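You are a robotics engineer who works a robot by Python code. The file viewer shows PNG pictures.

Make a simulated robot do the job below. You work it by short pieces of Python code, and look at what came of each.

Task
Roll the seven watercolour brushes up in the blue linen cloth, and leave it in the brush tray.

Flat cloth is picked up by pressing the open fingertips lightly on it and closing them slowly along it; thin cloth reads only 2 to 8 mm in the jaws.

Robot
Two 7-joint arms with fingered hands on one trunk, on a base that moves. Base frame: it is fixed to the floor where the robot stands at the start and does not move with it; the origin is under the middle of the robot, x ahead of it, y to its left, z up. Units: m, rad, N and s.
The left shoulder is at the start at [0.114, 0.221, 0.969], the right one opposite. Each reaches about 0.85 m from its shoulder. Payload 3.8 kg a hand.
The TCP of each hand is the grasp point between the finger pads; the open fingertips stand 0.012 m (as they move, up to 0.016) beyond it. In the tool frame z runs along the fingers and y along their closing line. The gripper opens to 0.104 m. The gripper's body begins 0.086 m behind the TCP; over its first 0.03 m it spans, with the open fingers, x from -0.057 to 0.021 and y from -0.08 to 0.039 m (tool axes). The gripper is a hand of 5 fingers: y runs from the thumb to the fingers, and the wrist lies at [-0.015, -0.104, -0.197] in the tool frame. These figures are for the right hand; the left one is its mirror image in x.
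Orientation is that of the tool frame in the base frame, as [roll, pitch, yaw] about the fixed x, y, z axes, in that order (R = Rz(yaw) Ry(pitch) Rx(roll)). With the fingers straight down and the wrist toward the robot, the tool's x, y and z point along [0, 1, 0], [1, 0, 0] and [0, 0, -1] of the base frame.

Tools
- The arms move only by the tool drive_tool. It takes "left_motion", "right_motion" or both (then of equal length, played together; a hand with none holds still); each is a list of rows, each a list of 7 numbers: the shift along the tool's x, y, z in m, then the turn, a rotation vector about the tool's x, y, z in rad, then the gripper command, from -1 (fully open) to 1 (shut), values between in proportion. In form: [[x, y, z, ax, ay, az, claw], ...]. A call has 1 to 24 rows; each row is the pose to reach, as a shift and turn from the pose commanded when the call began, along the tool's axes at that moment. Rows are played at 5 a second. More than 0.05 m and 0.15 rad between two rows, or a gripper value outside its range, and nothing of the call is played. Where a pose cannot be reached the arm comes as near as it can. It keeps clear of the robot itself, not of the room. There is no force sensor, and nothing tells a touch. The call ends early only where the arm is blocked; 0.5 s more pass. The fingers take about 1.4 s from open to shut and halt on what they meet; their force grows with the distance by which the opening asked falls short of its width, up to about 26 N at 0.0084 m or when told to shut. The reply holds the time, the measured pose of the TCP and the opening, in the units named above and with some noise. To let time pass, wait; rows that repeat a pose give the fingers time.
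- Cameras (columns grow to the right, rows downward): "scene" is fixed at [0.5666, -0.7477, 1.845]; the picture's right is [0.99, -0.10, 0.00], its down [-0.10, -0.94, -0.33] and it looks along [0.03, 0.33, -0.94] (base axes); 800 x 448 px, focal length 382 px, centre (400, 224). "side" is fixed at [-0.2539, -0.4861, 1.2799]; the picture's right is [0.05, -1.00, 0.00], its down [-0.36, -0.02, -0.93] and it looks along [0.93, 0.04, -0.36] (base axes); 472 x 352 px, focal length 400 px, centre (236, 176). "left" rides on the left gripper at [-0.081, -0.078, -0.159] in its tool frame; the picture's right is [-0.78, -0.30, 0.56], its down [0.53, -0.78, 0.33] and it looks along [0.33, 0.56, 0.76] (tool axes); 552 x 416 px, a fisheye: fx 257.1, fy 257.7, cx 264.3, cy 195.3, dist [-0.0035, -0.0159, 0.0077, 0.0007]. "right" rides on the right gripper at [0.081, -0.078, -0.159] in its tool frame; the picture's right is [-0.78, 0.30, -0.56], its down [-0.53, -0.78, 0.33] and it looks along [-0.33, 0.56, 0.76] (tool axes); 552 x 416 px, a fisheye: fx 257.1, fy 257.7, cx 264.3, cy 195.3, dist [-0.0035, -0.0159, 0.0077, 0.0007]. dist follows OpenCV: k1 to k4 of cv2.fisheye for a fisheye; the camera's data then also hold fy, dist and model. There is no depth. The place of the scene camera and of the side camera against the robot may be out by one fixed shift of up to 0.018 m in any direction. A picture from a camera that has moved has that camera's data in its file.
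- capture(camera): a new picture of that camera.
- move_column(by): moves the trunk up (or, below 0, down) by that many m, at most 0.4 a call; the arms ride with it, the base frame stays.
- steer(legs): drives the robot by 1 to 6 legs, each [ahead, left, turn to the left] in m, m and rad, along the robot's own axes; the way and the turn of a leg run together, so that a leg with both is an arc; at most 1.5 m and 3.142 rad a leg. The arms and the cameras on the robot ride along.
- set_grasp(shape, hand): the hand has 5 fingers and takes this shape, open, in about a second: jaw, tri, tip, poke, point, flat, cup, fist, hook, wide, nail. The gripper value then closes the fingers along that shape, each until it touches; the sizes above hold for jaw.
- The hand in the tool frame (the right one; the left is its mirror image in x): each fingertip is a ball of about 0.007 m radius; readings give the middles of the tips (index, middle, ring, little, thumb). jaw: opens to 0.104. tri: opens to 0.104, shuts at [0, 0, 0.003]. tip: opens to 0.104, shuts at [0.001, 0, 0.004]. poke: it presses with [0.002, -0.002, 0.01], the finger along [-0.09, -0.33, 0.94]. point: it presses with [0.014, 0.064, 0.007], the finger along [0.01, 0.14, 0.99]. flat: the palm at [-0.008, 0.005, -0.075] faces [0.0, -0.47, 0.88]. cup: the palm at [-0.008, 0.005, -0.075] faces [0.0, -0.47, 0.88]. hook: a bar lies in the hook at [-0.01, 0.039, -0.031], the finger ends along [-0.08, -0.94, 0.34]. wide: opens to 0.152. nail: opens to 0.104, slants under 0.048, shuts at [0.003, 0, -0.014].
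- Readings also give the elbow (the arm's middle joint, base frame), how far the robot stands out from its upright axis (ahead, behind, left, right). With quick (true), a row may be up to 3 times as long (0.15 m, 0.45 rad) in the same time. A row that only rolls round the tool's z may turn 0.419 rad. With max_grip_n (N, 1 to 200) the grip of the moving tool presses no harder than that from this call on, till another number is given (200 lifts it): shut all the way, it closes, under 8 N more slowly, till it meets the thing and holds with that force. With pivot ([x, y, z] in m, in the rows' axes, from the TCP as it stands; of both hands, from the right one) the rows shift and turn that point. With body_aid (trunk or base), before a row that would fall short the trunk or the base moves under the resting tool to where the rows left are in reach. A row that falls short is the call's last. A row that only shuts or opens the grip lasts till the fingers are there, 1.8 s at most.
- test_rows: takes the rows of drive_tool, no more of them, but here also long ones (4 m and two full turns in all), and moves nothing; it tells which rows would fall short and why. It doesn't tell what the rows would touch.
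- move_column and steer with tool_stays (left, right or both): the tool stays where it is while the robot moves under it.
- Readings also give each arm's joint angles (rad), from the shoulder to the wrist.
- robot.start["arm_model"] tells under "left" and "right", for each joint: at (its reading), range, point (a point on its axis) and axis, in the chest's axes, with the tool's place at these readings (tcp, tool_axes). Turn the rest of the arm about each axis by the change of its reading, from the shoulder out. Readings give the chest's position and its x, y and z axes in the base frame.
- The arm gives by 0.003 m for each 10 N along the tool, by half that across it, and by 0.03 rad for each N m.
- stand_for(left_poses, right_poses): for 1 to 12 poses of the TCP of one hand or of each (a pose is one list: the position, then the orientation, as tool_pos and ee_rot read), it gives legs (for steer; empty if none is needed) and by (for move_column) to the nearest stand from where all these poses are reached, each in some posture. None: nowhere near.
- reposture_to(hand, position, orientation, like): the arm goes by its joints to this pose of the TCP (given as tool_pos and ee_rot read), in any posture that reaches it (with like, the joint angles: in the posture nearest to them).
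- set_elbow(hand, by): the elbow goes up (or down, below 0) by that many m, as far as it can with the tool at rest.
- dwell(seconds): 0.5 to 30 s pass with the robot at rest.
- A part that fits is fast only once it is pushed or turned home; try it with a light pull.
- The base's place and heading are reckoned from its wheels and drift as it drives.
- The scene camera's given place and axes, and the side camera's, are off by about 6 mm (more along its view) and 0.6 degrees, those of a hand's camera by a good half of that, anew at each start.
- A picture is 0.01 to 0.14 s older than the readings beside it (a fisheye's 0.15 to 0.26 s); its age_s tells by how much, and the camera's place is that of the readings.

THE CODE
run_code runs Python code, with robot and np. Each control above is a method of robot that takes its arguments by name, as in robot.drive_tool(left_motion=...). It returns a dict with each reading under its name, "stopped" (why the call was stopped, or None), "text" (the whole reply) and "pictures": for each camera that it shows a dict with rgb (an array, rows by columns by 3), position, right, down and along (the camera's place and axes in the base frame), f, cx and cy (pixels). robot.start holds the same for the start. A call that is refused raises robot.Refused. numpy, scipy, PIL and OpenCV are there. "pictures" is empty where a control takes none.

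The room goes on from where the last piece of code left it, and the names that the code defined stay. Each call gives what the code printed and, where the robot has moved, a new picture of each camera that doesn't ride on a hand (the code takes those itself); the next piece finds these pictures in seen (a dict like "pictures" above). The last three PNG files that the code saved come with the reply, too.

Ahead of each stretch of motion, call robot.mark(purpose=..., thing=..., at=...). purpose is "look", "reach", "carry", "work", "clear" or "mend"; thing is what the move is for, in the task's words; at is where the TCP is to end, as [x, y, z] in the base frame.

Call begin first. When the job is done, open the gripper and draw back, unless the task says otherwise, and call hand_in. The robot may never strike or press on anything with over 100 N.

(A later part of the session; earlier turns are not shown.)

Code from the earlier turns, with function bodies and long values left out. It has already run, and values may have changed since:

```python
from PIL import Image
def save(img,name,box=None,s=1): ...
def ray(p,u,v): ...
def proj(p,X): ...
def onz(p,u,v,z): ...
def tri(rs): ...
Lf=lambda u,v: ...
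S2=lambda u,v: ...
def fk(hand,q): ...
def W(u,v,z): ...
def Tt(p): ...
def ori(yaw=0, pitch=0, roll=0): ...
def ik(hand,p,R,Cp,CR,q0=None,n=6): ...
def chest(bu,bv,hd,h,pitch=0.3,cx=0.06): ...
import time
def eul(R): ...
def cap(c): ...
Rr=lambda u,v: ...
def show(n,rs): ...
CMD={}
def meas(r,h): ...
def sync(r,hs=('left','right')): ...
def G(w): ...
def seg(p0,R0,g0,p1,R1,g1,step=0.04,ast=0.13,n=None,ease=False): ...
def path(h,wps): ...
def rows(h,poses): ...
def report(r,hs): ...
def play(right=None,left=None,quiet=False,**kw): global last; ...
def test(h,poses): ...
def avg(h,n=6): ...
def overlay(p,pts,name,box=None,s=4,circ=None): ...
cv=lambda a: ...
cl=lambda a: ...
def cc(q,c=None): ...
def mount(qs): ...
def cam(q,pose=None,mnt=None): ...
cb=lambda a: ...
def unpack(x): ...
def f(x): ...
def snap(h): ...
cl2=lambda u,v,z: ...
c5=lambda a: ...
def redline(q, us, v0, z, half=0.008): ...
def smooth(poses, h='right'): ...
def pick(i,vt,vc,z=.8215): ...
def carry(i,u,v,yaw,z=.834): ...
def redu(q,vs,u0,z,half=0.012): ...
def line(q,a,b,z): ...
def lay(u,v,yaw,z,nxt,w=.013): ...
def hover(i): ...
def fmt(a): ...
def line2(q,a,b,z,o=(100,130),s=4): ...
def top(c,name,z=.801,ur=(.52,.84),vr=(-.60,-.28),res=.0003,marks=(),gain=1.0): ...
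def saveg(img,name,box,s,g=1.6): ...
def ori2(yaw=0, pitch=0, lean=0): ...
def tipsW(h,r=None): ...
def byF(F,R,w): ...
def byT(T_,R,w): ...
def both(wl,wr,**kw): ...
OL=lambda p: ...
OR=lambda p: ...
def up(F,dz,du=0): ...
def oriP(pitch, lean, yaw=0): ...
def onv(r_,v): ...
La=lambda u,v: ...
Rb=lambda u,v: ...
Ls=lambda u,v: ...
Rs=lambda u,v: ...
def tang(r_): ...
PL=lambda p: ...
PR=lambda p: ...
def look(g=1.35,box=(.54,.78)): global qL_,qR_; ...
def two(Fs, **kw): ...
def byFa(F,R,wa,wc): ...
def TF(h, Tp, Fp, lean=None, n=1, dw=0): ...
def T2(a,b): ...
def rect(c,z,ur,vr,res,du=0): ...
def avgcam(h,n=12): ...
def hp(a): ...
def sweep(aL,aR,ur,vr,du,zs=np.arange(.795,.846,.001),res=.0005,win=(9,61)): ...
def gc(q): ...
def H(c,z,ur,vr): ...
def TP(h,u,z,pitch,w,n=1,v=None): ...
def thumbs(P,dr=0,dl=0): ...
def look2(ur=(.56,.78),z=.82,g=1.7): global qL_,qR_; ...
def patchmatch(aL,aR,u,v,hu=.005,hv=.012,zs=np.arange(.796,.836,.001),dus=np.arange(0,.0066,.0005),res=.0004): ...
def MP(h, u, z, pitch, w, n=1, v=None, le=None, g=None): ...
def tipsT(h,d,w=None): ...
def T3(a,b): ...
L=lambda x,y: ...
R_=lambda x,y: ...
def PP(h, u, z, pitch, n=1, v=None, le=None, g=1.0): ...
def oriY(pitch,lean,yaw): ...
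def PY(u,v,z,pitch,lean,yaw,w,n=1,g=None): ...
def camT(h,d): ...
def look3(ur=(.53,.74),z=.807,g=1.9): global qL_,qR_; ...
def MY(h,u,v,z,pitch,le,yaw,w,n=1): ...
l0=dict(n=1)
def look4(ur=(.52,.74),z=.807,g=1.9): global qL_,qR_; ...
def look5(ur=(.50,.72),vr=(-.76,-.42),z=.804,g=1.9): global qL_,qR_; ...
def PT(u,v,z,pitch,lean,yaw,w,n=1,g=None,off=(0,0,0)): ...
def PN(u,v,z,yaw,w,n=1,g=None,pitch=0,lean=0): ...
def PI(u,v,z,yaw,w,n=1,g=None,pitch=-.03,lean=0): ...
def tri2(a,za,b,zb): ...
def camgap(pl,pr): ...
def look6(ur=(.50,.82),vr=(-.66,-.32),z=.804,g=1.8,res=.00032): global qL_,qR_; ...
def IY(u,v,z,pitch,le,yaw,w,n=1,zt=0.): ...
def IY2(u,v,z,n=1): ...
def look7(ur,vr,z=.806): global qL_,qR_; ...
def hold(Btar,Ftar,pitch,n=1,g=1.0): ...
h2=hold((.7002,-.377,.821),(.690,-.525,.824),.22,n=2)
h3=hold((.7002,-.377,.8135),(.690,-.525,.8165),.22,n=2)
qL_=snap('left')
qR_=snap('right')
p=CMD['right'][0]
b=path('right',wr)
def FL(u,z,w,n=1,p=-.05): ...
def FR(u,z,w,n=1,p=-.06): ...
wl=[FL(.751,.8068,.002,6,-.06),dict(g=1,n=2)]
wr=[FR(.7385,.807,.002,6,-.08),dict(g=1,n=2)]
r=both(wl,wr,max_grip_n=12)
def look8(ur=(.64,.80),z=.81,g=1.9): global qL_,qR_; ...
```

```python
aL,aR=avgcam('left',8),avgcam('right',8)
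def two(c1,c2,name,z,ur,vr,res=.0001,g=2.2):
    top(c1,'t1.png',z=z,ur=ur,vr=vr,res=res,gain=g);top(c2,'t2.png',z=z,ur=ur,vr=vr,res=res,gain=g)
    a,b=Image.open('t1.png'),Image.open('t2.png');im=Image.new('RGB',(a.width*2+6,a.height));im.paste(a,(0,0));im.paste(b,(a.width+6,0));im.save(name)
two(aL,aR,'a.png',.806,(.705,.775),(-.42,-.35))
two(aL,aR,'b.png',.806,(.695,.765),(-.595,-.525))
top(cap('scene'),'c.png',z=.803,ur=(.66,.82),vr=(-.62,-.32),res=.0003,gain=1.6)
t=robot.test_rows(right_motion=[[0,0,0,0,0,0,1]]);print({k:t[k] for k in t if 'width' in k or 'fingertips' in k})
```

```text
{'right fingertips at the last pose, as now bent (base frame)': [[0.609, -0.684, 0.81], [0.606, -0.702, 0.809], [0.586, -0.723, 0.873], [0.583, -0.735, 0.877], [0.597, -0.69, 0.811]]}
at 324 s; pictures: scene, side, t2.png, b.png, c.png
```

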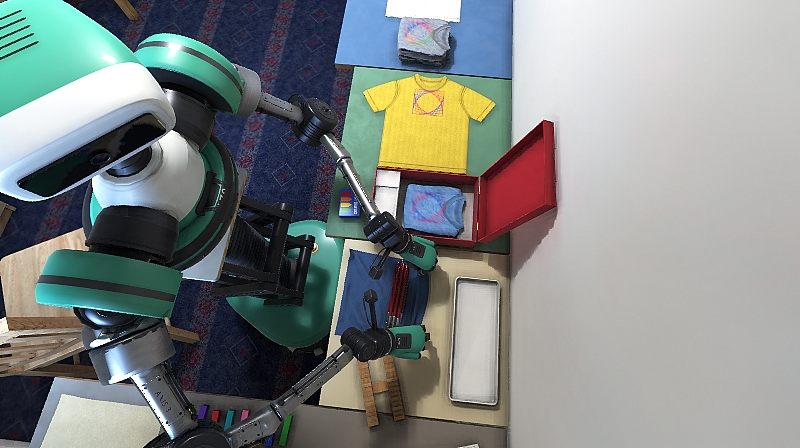

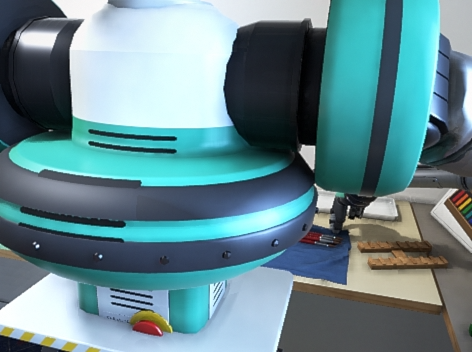

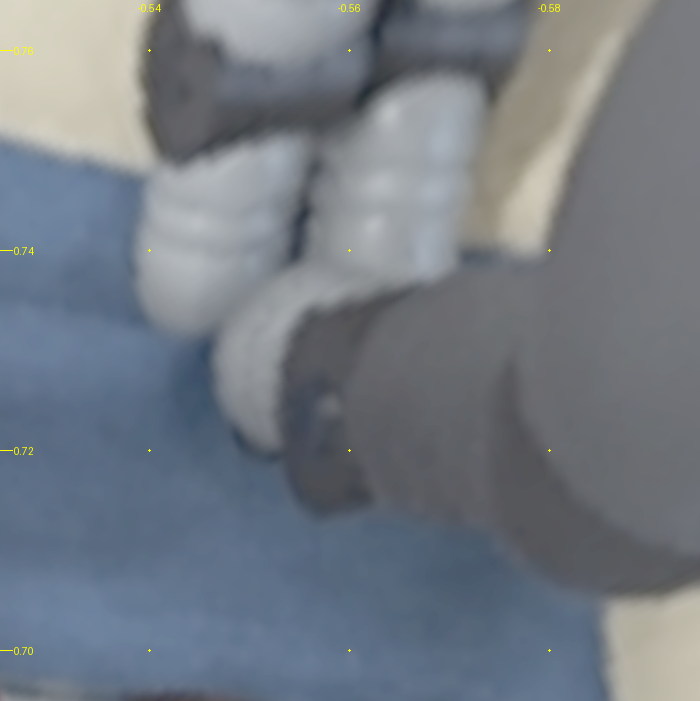

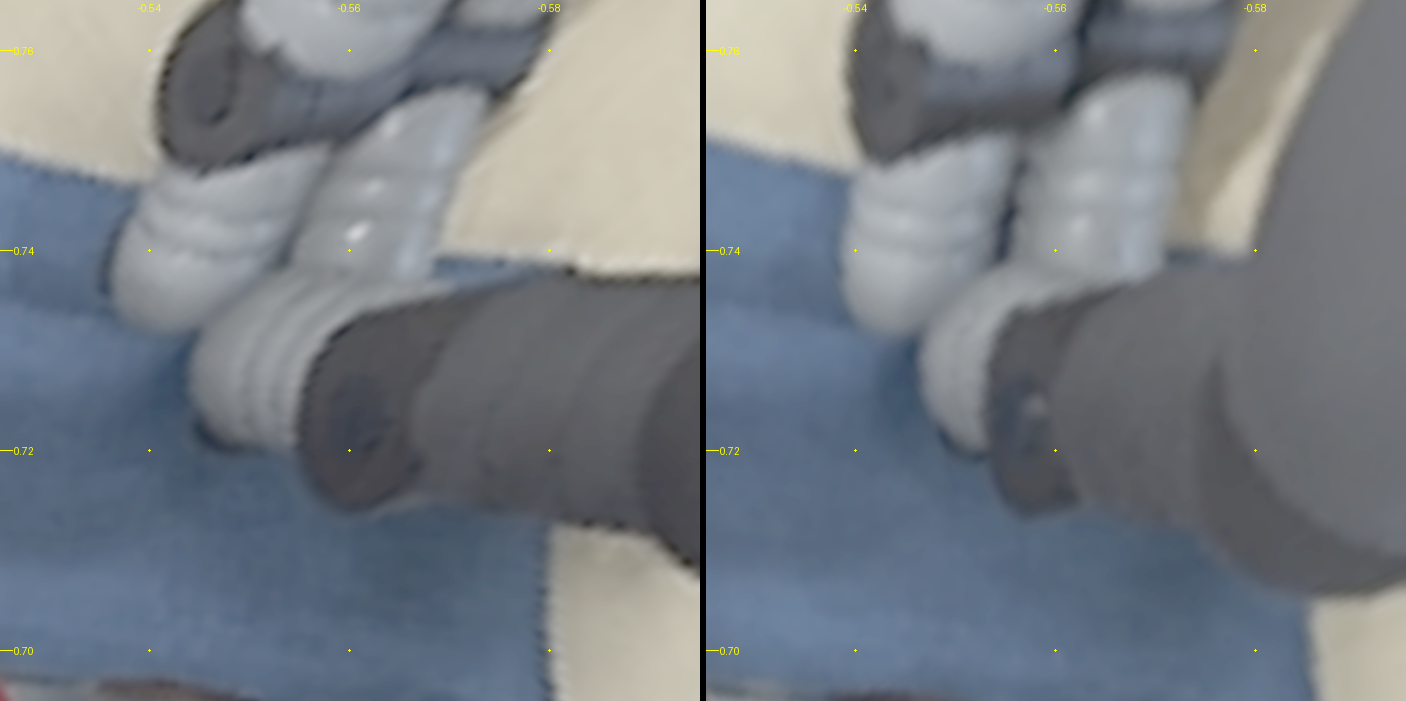

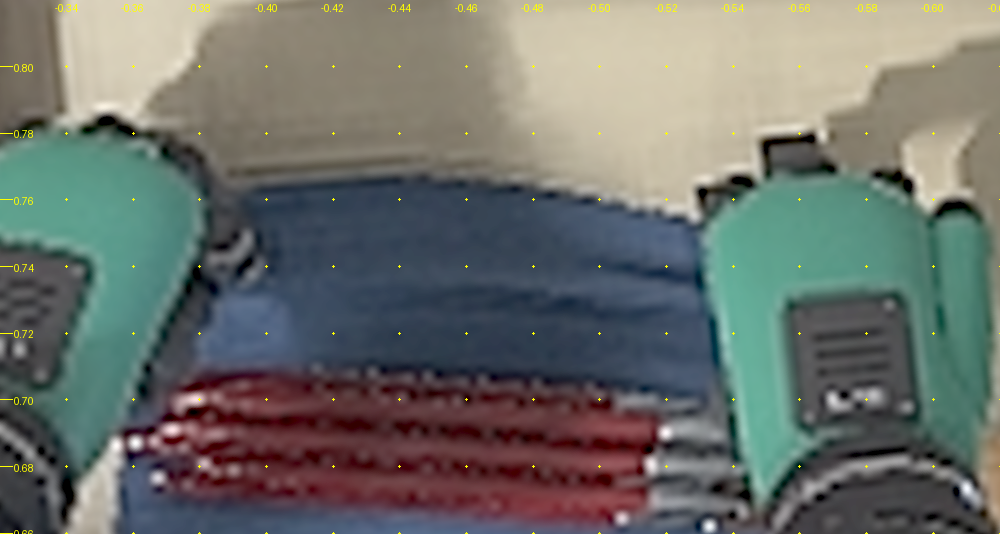

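View a.png

```text
The path a.png is not an absolute path, it should start with `/`. Maybe you meant /a.png?
```

```python
two(aL,aR,'a.png',.806,(.705,.775),(-.42,-.35))
Image.open('a.png').save('b.png')
```

```text
at 324 s; pictures: t2.png, a.png, b.png
```

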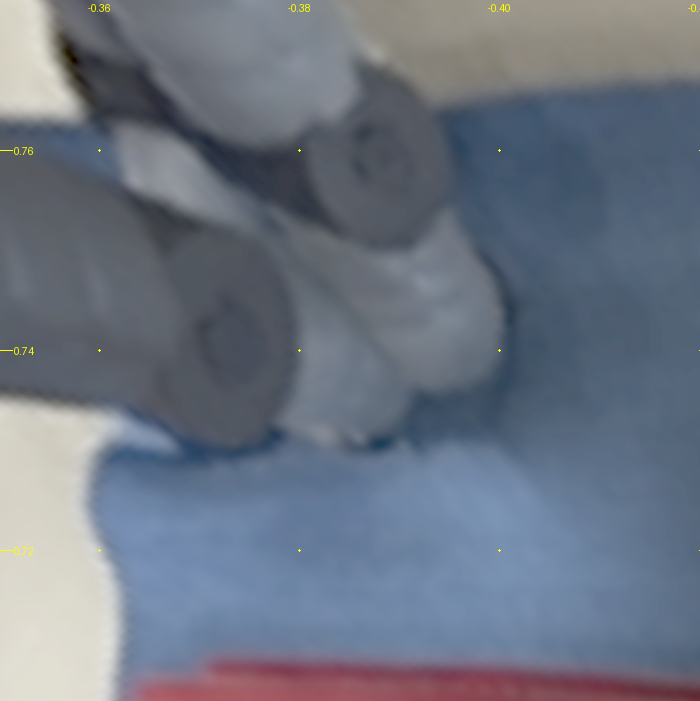

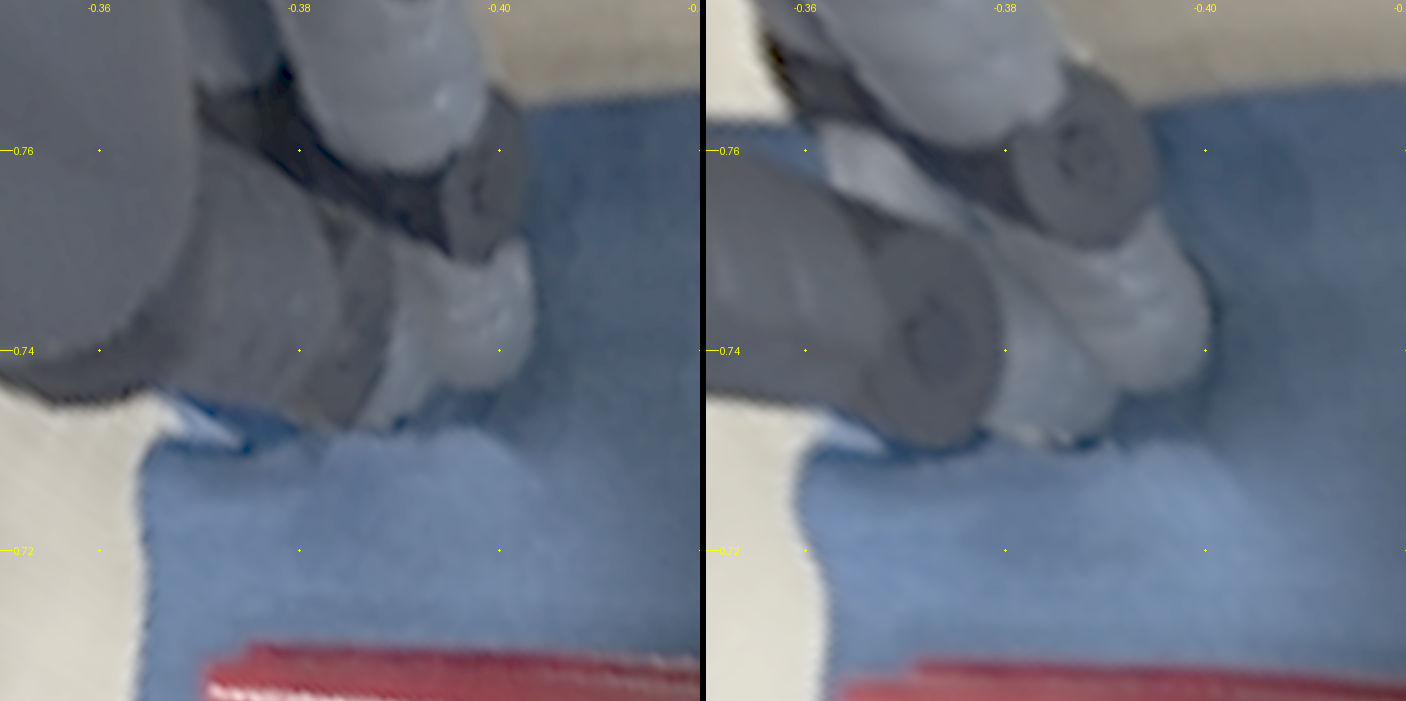

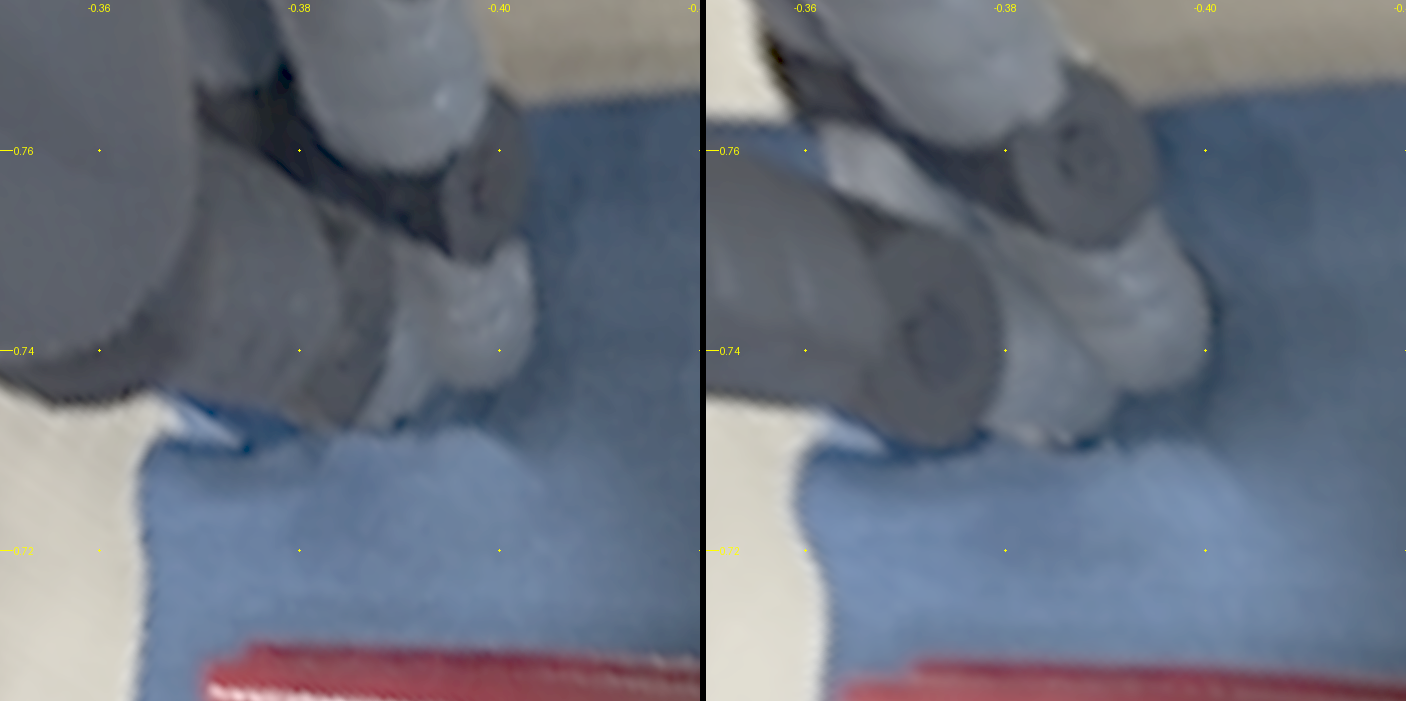

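```python
robot.mark(purpose='work',thing='fold the blue linen cloth over the brushes',at=W(.725,-.553,.823).tolist())
pl,pr=CMD['left'][0].copy(),CMD['right'][0].copy()
r=both([dict(p=pl+W(0,0,.004),n=1),dict(p=pl+W(-.001,0,.011),n=1)],[dict(p=pr+W(0,0,.004),n=1),dict(p=pr+W(-.001,0,.011),n=1)],max_grip_n=12)
look8(z=.815)
```

```text
right t 325.3 at [ 0.7263 -0.553   0.8219] err [-0.0024  0.0002 -0.0005] rot err [-0.     0.001  0.003] w 0.0072 q [1.014, 1.005, -1.438, 1.794, 0.532, -0.726, 1.145] elbow [ 0.38 -0.81  1.12]
left t 325.3 at [ 0.7388 -0.3877  0.8208] err [-0.0015  0.0009 -0.0011] rot err [ 0.     0.001 -0.002] w 0.0 q [0.749, 0.297, -1.065, 1.538, 0.23, -1.131, 0.915] elbow [ 0.44 -0.07  1.01]
left tips [[0.7425, -0.3987, 0.8175], [0.7398, -0.3799, 0.818], [0.7379, -0.3903, 0.8185]] [[-0.009, 0.004, 0.0053], [0.0088, -0.0024, 0.0032], [-0.0018, -0.0021, 0.0034]]
right tips [[0.7359, -0.5435, 0.8214], [0.7374, -0.5614, 0.8198], [0.7253, -0.5523, 0.8218]] [[0.0091, 0.0077, 0.0027], [-0.009, 0.008, 0.0022], [0.0011, -0.0033, 0.0004]]
at 327 s; pictures: scene, side, a.png, b.png, c.png
```

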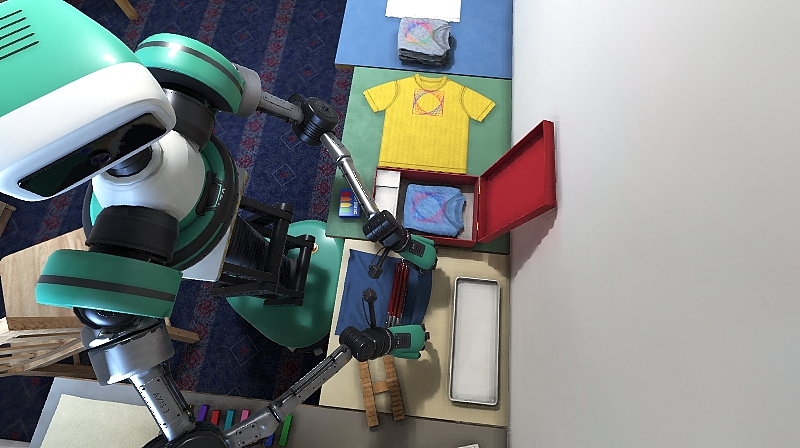

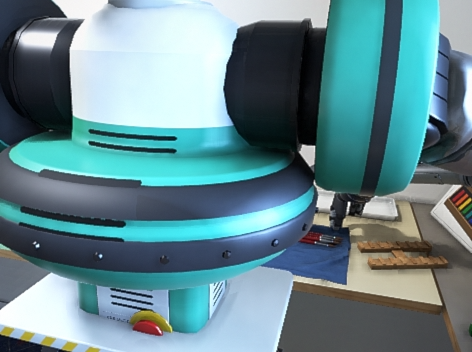

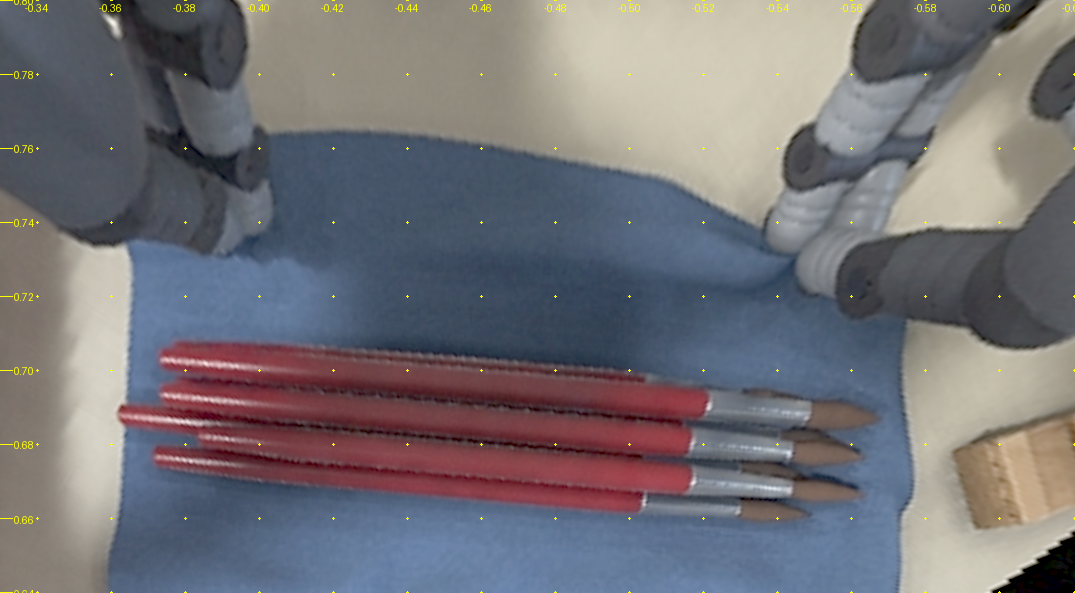

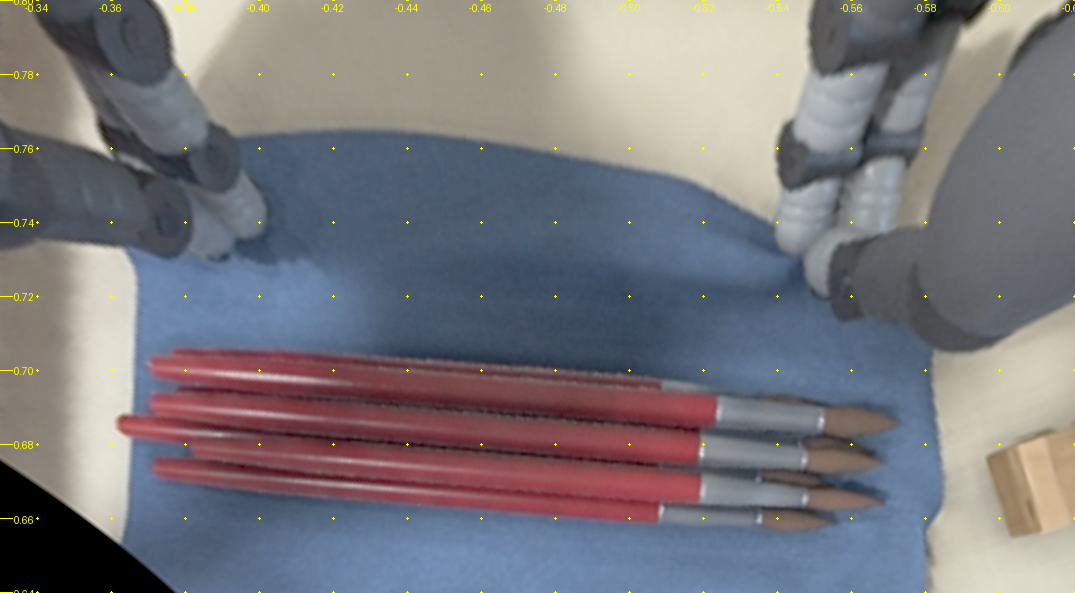

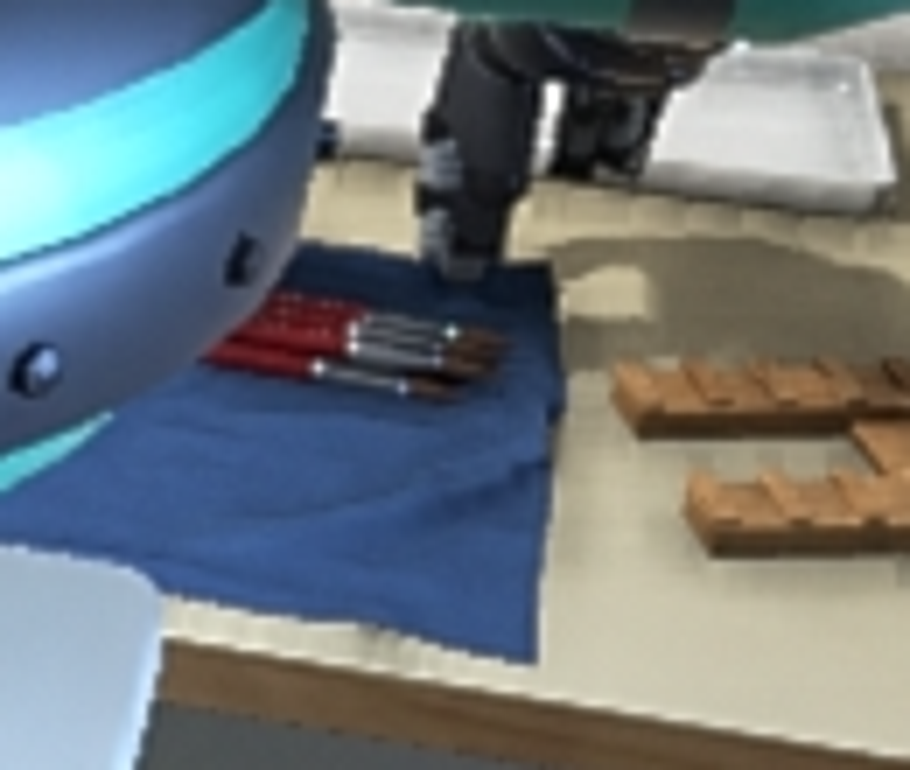

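```python
robot.mark(purpose='mend',thing='far edge of the blue linen cloth',at=W(.738,-.383,.81).tolist())
def FL(u,z,w,n=1,p=-.05): return MY('left',u,-.377,z,p,.08,-.16,w,n)
wl=[FL(.760,.822,.018,1,-.06),FL(.769,.820,.027,2,-.07),l0]
a=path('left',wl);print(camgap(a,path('right',[l0])))
r=play(left=a,max_grip_n=12);print(r['left_fingertips'])
look8(z=.802)
```

```text
[0.063, 0.063, 0.064, 0.064]
left t 328.3 at [ 0.7467 -0.3811  0.8236] err [-0.0005  0.001   0.0004] rot err [-0.005  0.001 -0.003] w 0.0242 q [0.756, 0.307, -1.066, 1.531, 0.218, -1.122, 0.96] elbow [ 0.44 -0.07  1.01]
[[-0.0091, 0.0201, 0.0034], [0.0089, 0.02, 0.0035], [0.0248, -0.0069, -0.0551], [0.0359, -0.0072, -0.0629], [0.0008, -0.0199, 0.003]]
at 328 s; pictures: scene, side, a.png, b.png, c.png
```

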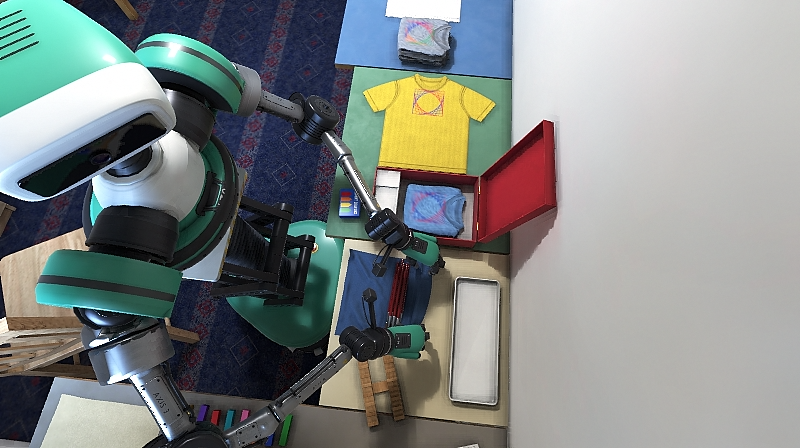

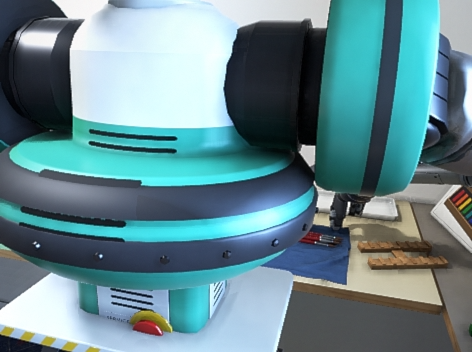

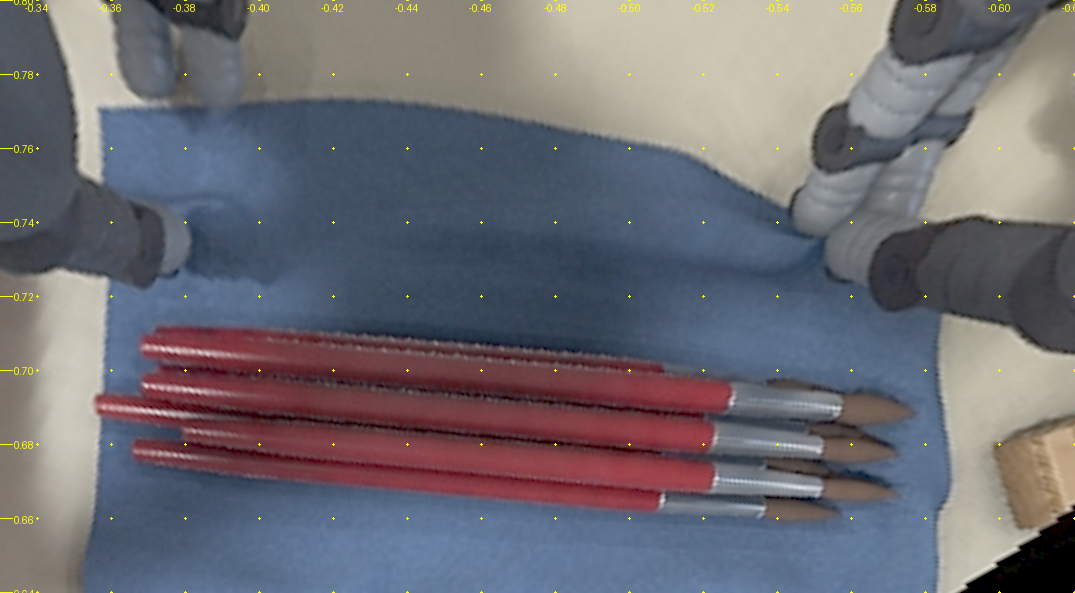

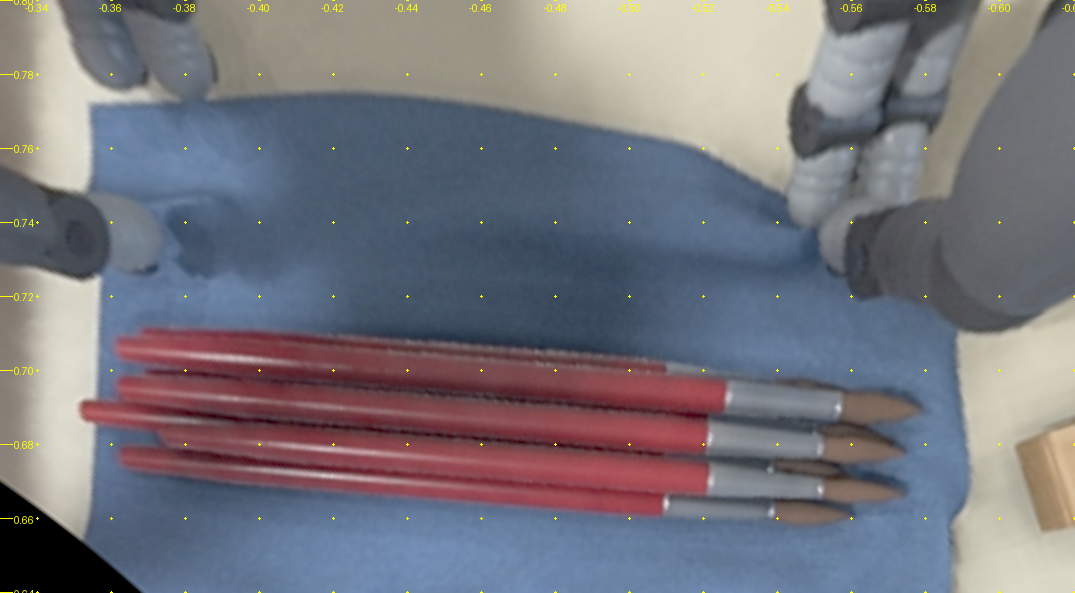

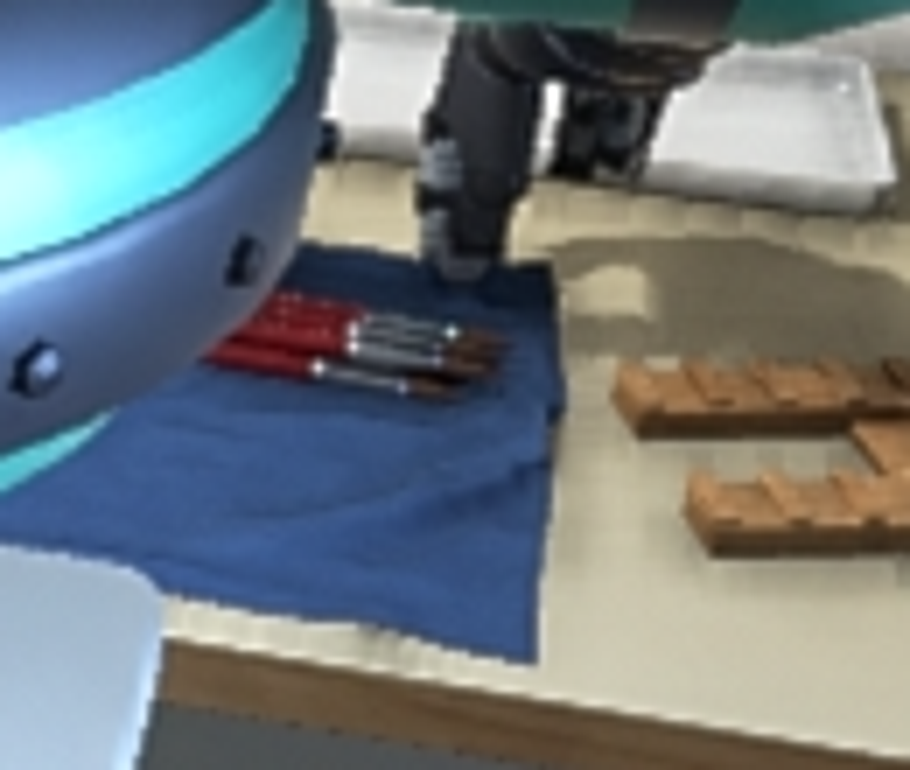

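```python
wl=[FL(.768,.812,.027,1,-.07),FL(.768,.8072,.027,1,-.07),l0]
r=play(left=path('left',wl),max_grip_n=12);print(r['left_fingertips'])
wl=[FL(.7625,.807,.021,2,-.08),FL(.757,.8068,.015,2,-.10),FL(.7515,.8064,.009,2,-.12),FL(.747,.806,.004,2,-.14),l0]
r=play(left=path('left',wl),max_grip_n=12);print(r['left_fingertips'])
time.sleep(.4);aL,aR=avgcam('left',4),avgcam('right',4)
two(aL,aR,'a.png',.806,(.705,.775),(-.42,-.35))
```

```text
left t 329.1 at [ 0.7453 -0.3823  0.8137] err [-0.0009 -0.0003  0.0033] rot err [-0.003 -0.    -0.002] w 0.0254 q [0.745, 0.302, -1.072, 1.506, 0.208, -1.098, 0.963] elbow [ 0.44 -0.07  1.01]
[[-0.0091, 0.0201, 0.0034], [0.0089, 0.02, 0.0035], [0.0248, -0.0069, -0.0551], [0.036, -0.0088, -0.0628], [0.0008, -0.0199, 0.003]]
left t 331.3 at [ 0.7355 -0.3828  0.8117] err [-0.0007  0.001   0.0023] rot err [-0.002  0.003  0.001] w 0.0048 q [0.695, 0.33, -1.087, 1.578, 0.094, -1.075, 1.026] elbow [ 0.42 -0.06  1.  ]
[[-0.008, 0.0054, 0.003], [0.0093, 0.0061, 0.0027], [0.0249, -0.0086, -0.0589], [0.0358, -0.008, -0.0652], [0.0001, -0.0052, 0.0007]]
at 331 s; pictures: scene, side, t1.png, t2.png, a.png
```

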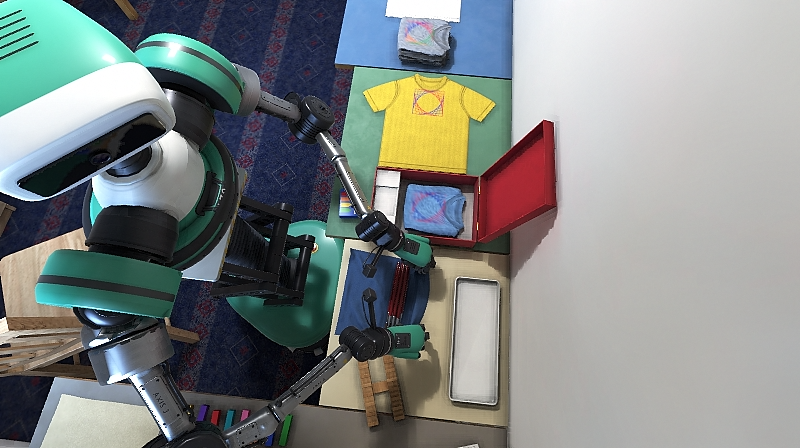

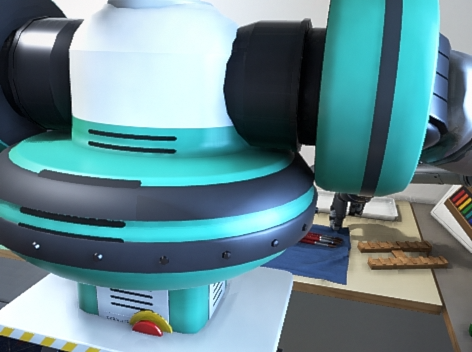

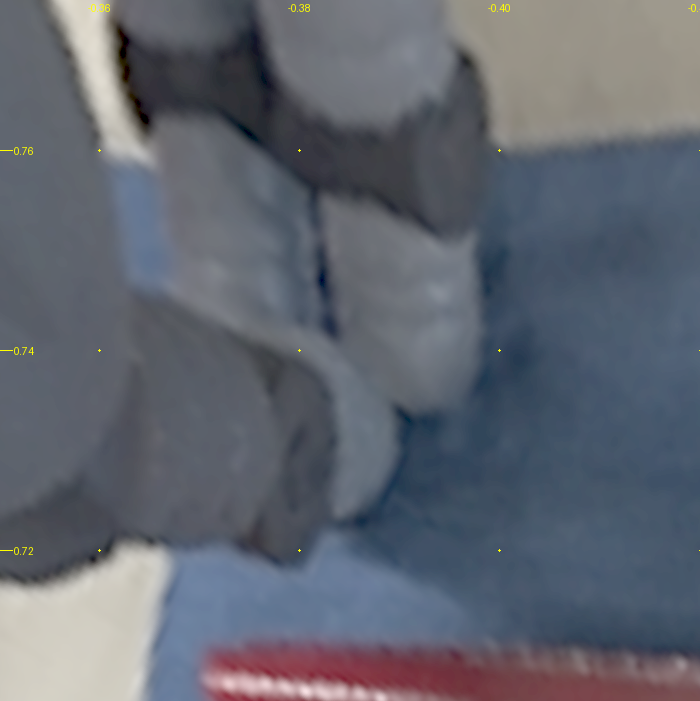

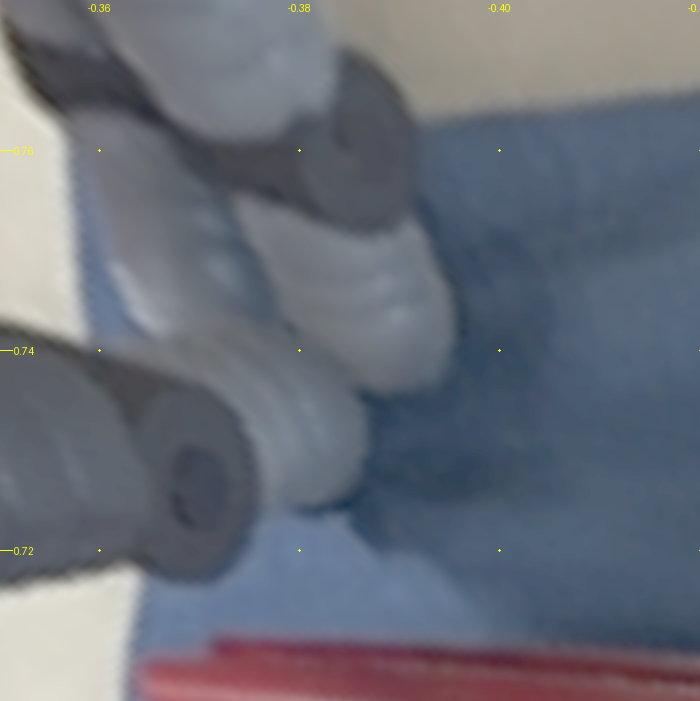

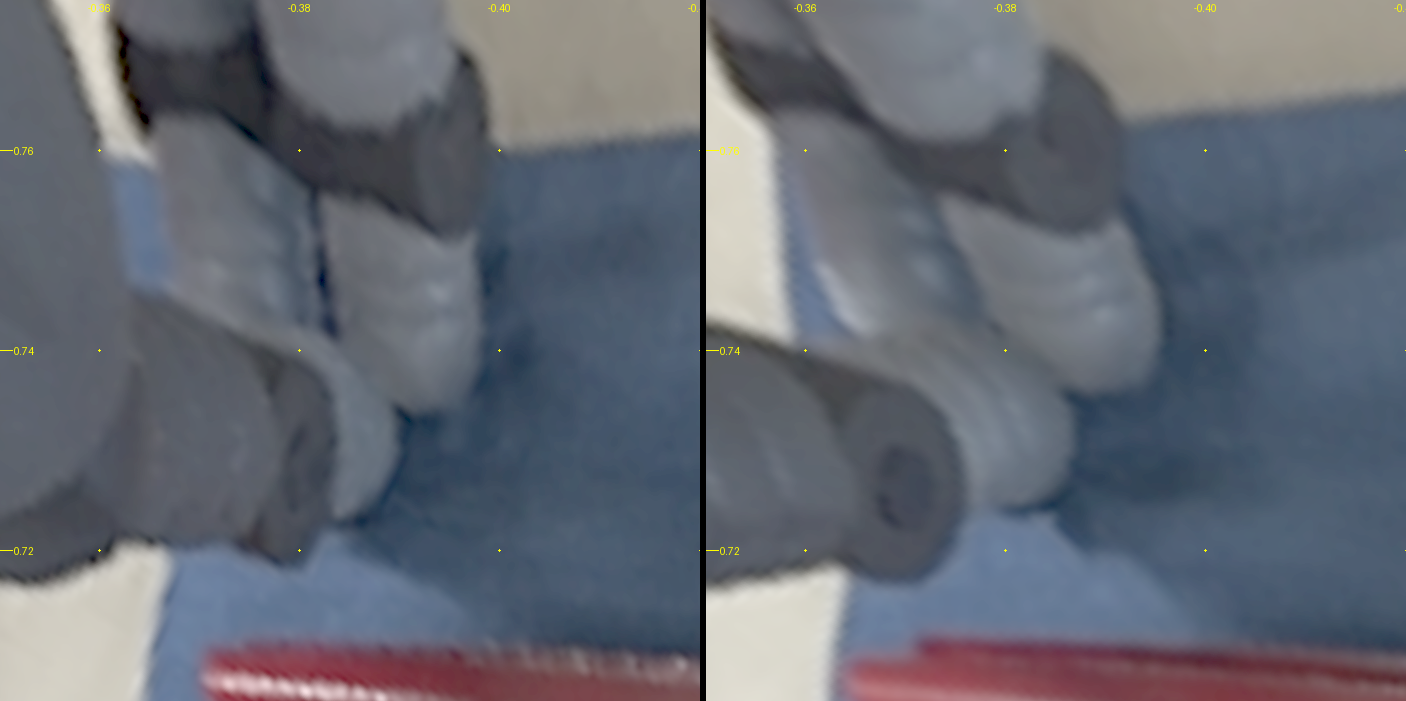

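```python
r=play(left=path('left',[dict(g=1,n=1)]),max_grip_n=12);print(r['left_fingertips'])
pl=CMD['left'][0].copy()
r=play(left=path('left',[dict(p=pl+W(0,0,.005),n=1),dict(p=pl+W(0,0,.013),n=1)]));print(r['left_fingertips'])
look8(z=.815)
```

```text
left t 332.1 at [ 0.7356 -0.3827  0.812 ] err [-0.0007  0.0011  0.0026] rot err [-0.002  0.003  0.001] w 0.0016 q [0.695, 0.33, -1.087, 1.578, 0.094, -1.075, 1.026] elbow [ 0.42 -0.06  1.  ]
[[-0.008, 0.0054, 0.003], [0.0093, 0.0061, 0.0027], [0.025, -0.0069, -0.0638], [0.0354, -0.007, -0.0686], [0.0, -0.0049, 0.002]]
left t 333.0 at [ 0.7339 -0.3828  0.8228] err [-0.0024  0.001   0.0004] rot err [-0.     0.003  0.001] w 0.0012 q [0.7, 0.34, -1.077, 1.611, 0.11, -1.103, 1.016] elbow [ 0.42 -0.06  1.  ]
[[-0.0085, 0.004, 0.0027], [0.0098, 0.0046, 0.0031], [0.025, -0.0041, -0.0653], [0.0372, -0.0066, -0.0694], [-0.0011, -0.0039, 0.0012]]
at 334 s; pictures: scene, side, a.png, b.png, c.png
```

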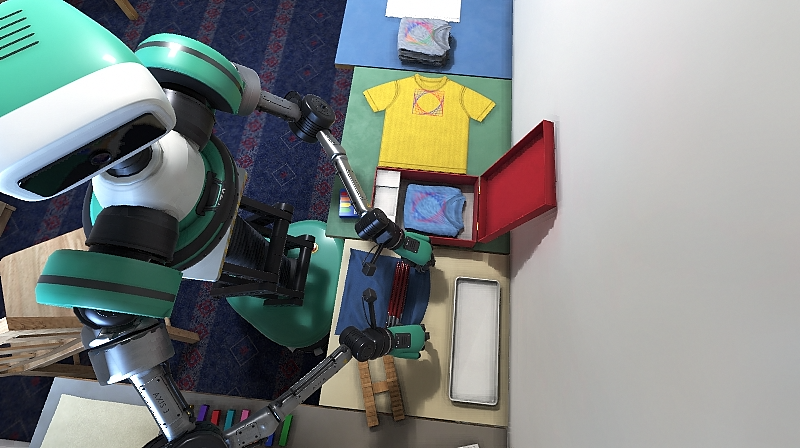

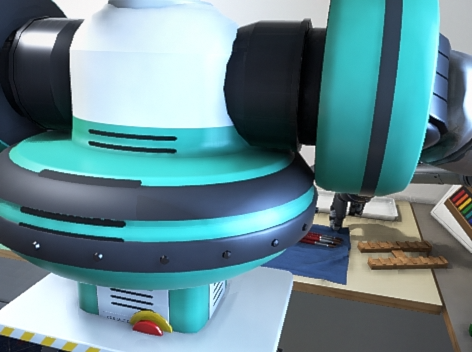

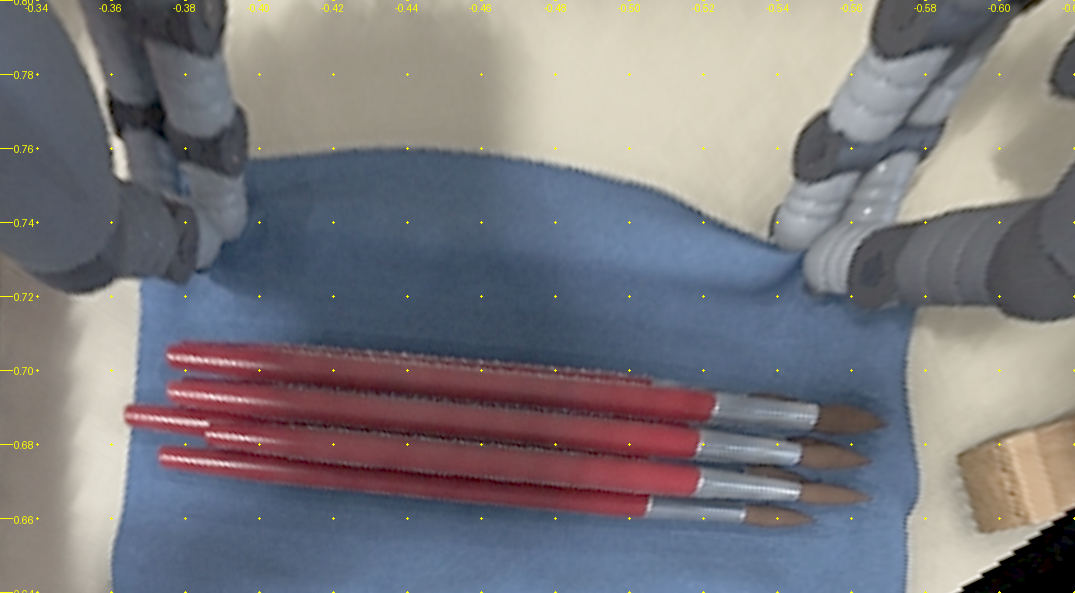

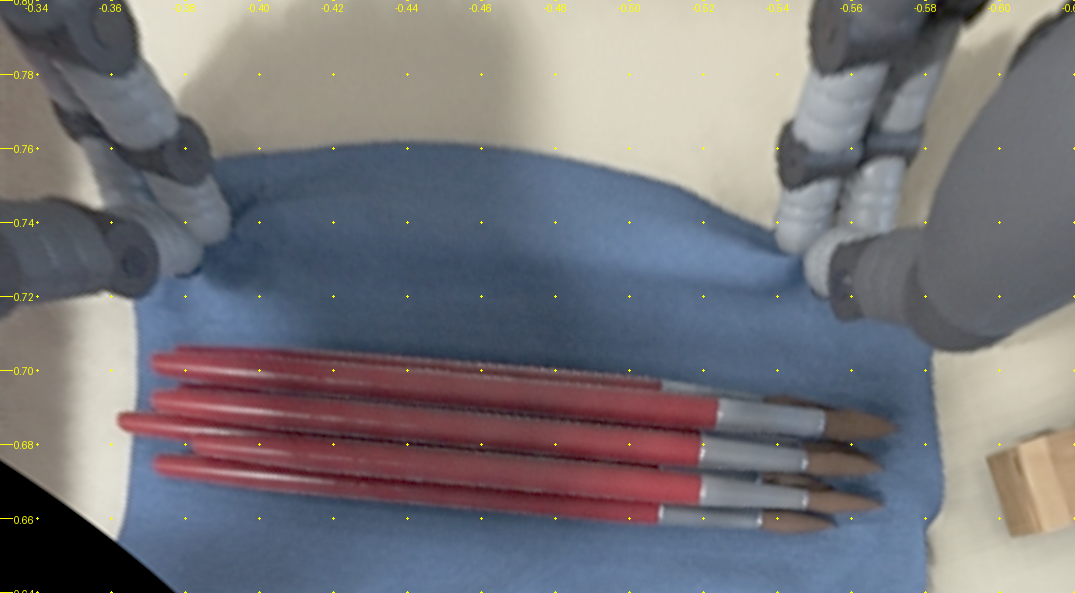

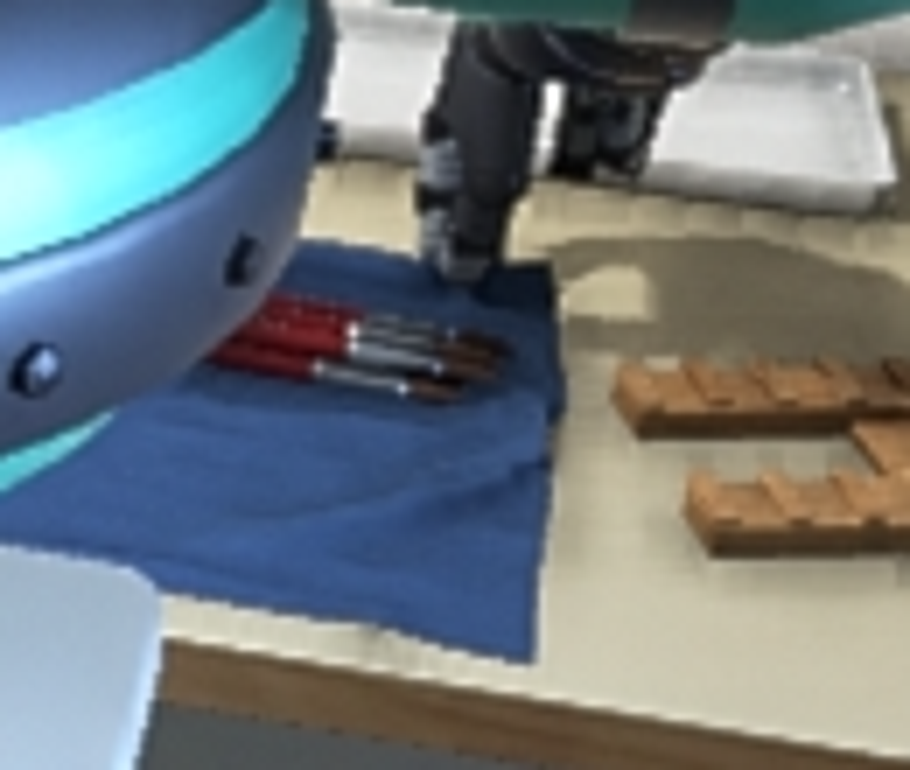

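```python
robot.mark(purpose='work',thing='fold the blue linen cloth over the brushes',at=W(.69,-.556,.843).tolist())
def QL(u,z,p=-.14,w=0,g=1.0,n=1,v=-.381): return PY(u,v,z,p,-.08,-.16,w,n,g)
def QR(u,z,p=-.08,w=0,g=1.0,n=1,v=-.555): return PY(u,v,z,p,.12,.06,w,n,g)
print(Tt(CMD['left'][0]+CMD['left'][1]@np.array([0,0,.0035])),Tt(CMD['right'][0]+CMD['right'][1]@np.array([0,0,.0035])))
wl=[QL(.733,.825,v=-.383),QL(.727,.831,v=-.382),QL(.718,.835),QL(.709,.836),QL(.706,.8355)]
wr=[QR(.726,.827,v=-.553),QR(.718,.836,-.09,v=-.554),QR(.706,.841,-.10),QR(.693,.841,-.10),QR(.689,.840,-.10)]
a,b=path('left',wl),path('right',wr);print(camgap(a,b))
r=both(wl,wr,max_grip_n=12)
look8(z=.825)
```

```text
[ 0.7366 -0.3842  0.8189] [ 0.7289 -0.5528  0.8189]
[0.065, 0.067, 0.069, 0.069, 0.069]
right t 335.3 at [ 0.6875 -0.5554  0.8423] err [-0.0012  0.0001 -0.0012] rot err [0.005 0.003 0.005] w 0.0072 q [0.969, 1.129, -1.41, 1.99, 0.456, -0.773, 1.223] elbow [ 0.35 -0.82  1.13]
left t 335.3 at [ 0.7062 -0.3796  0.8385] err [ 0.0006  0.0011 -0.0005] rot err [-0.     0.003  0.001] w 0.0011 q [0.661, 0.386, -1.072, 1.758, 0.091, -1.19, 1.033] elbow [ 0.41 -0.05  1.  ]
left tips [[0.7084, -0.3899, 0.8375], [0.7116, -0.3719, 0.8357], [0.7017, -0.3812, 0.8373]] [[-0.0085, 0.004, 0.0027], [0.0099, 0.0041, 0.0031], [-0.0011, -0.0039, 0.0012]]
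right tips [[0.6959, -0.5456, 0.8426], [0.6975, -0.5636, 0.841], [0.6854, -0.5545, 0.8429]] [[0.0091, 0.0077, 0.0027], [-0.009, 0.008, 0.0022], [0.0011, -0.0033, 0.0004]]
at 337 s; pictures: scene, side, a.png, b.png, c.png
```

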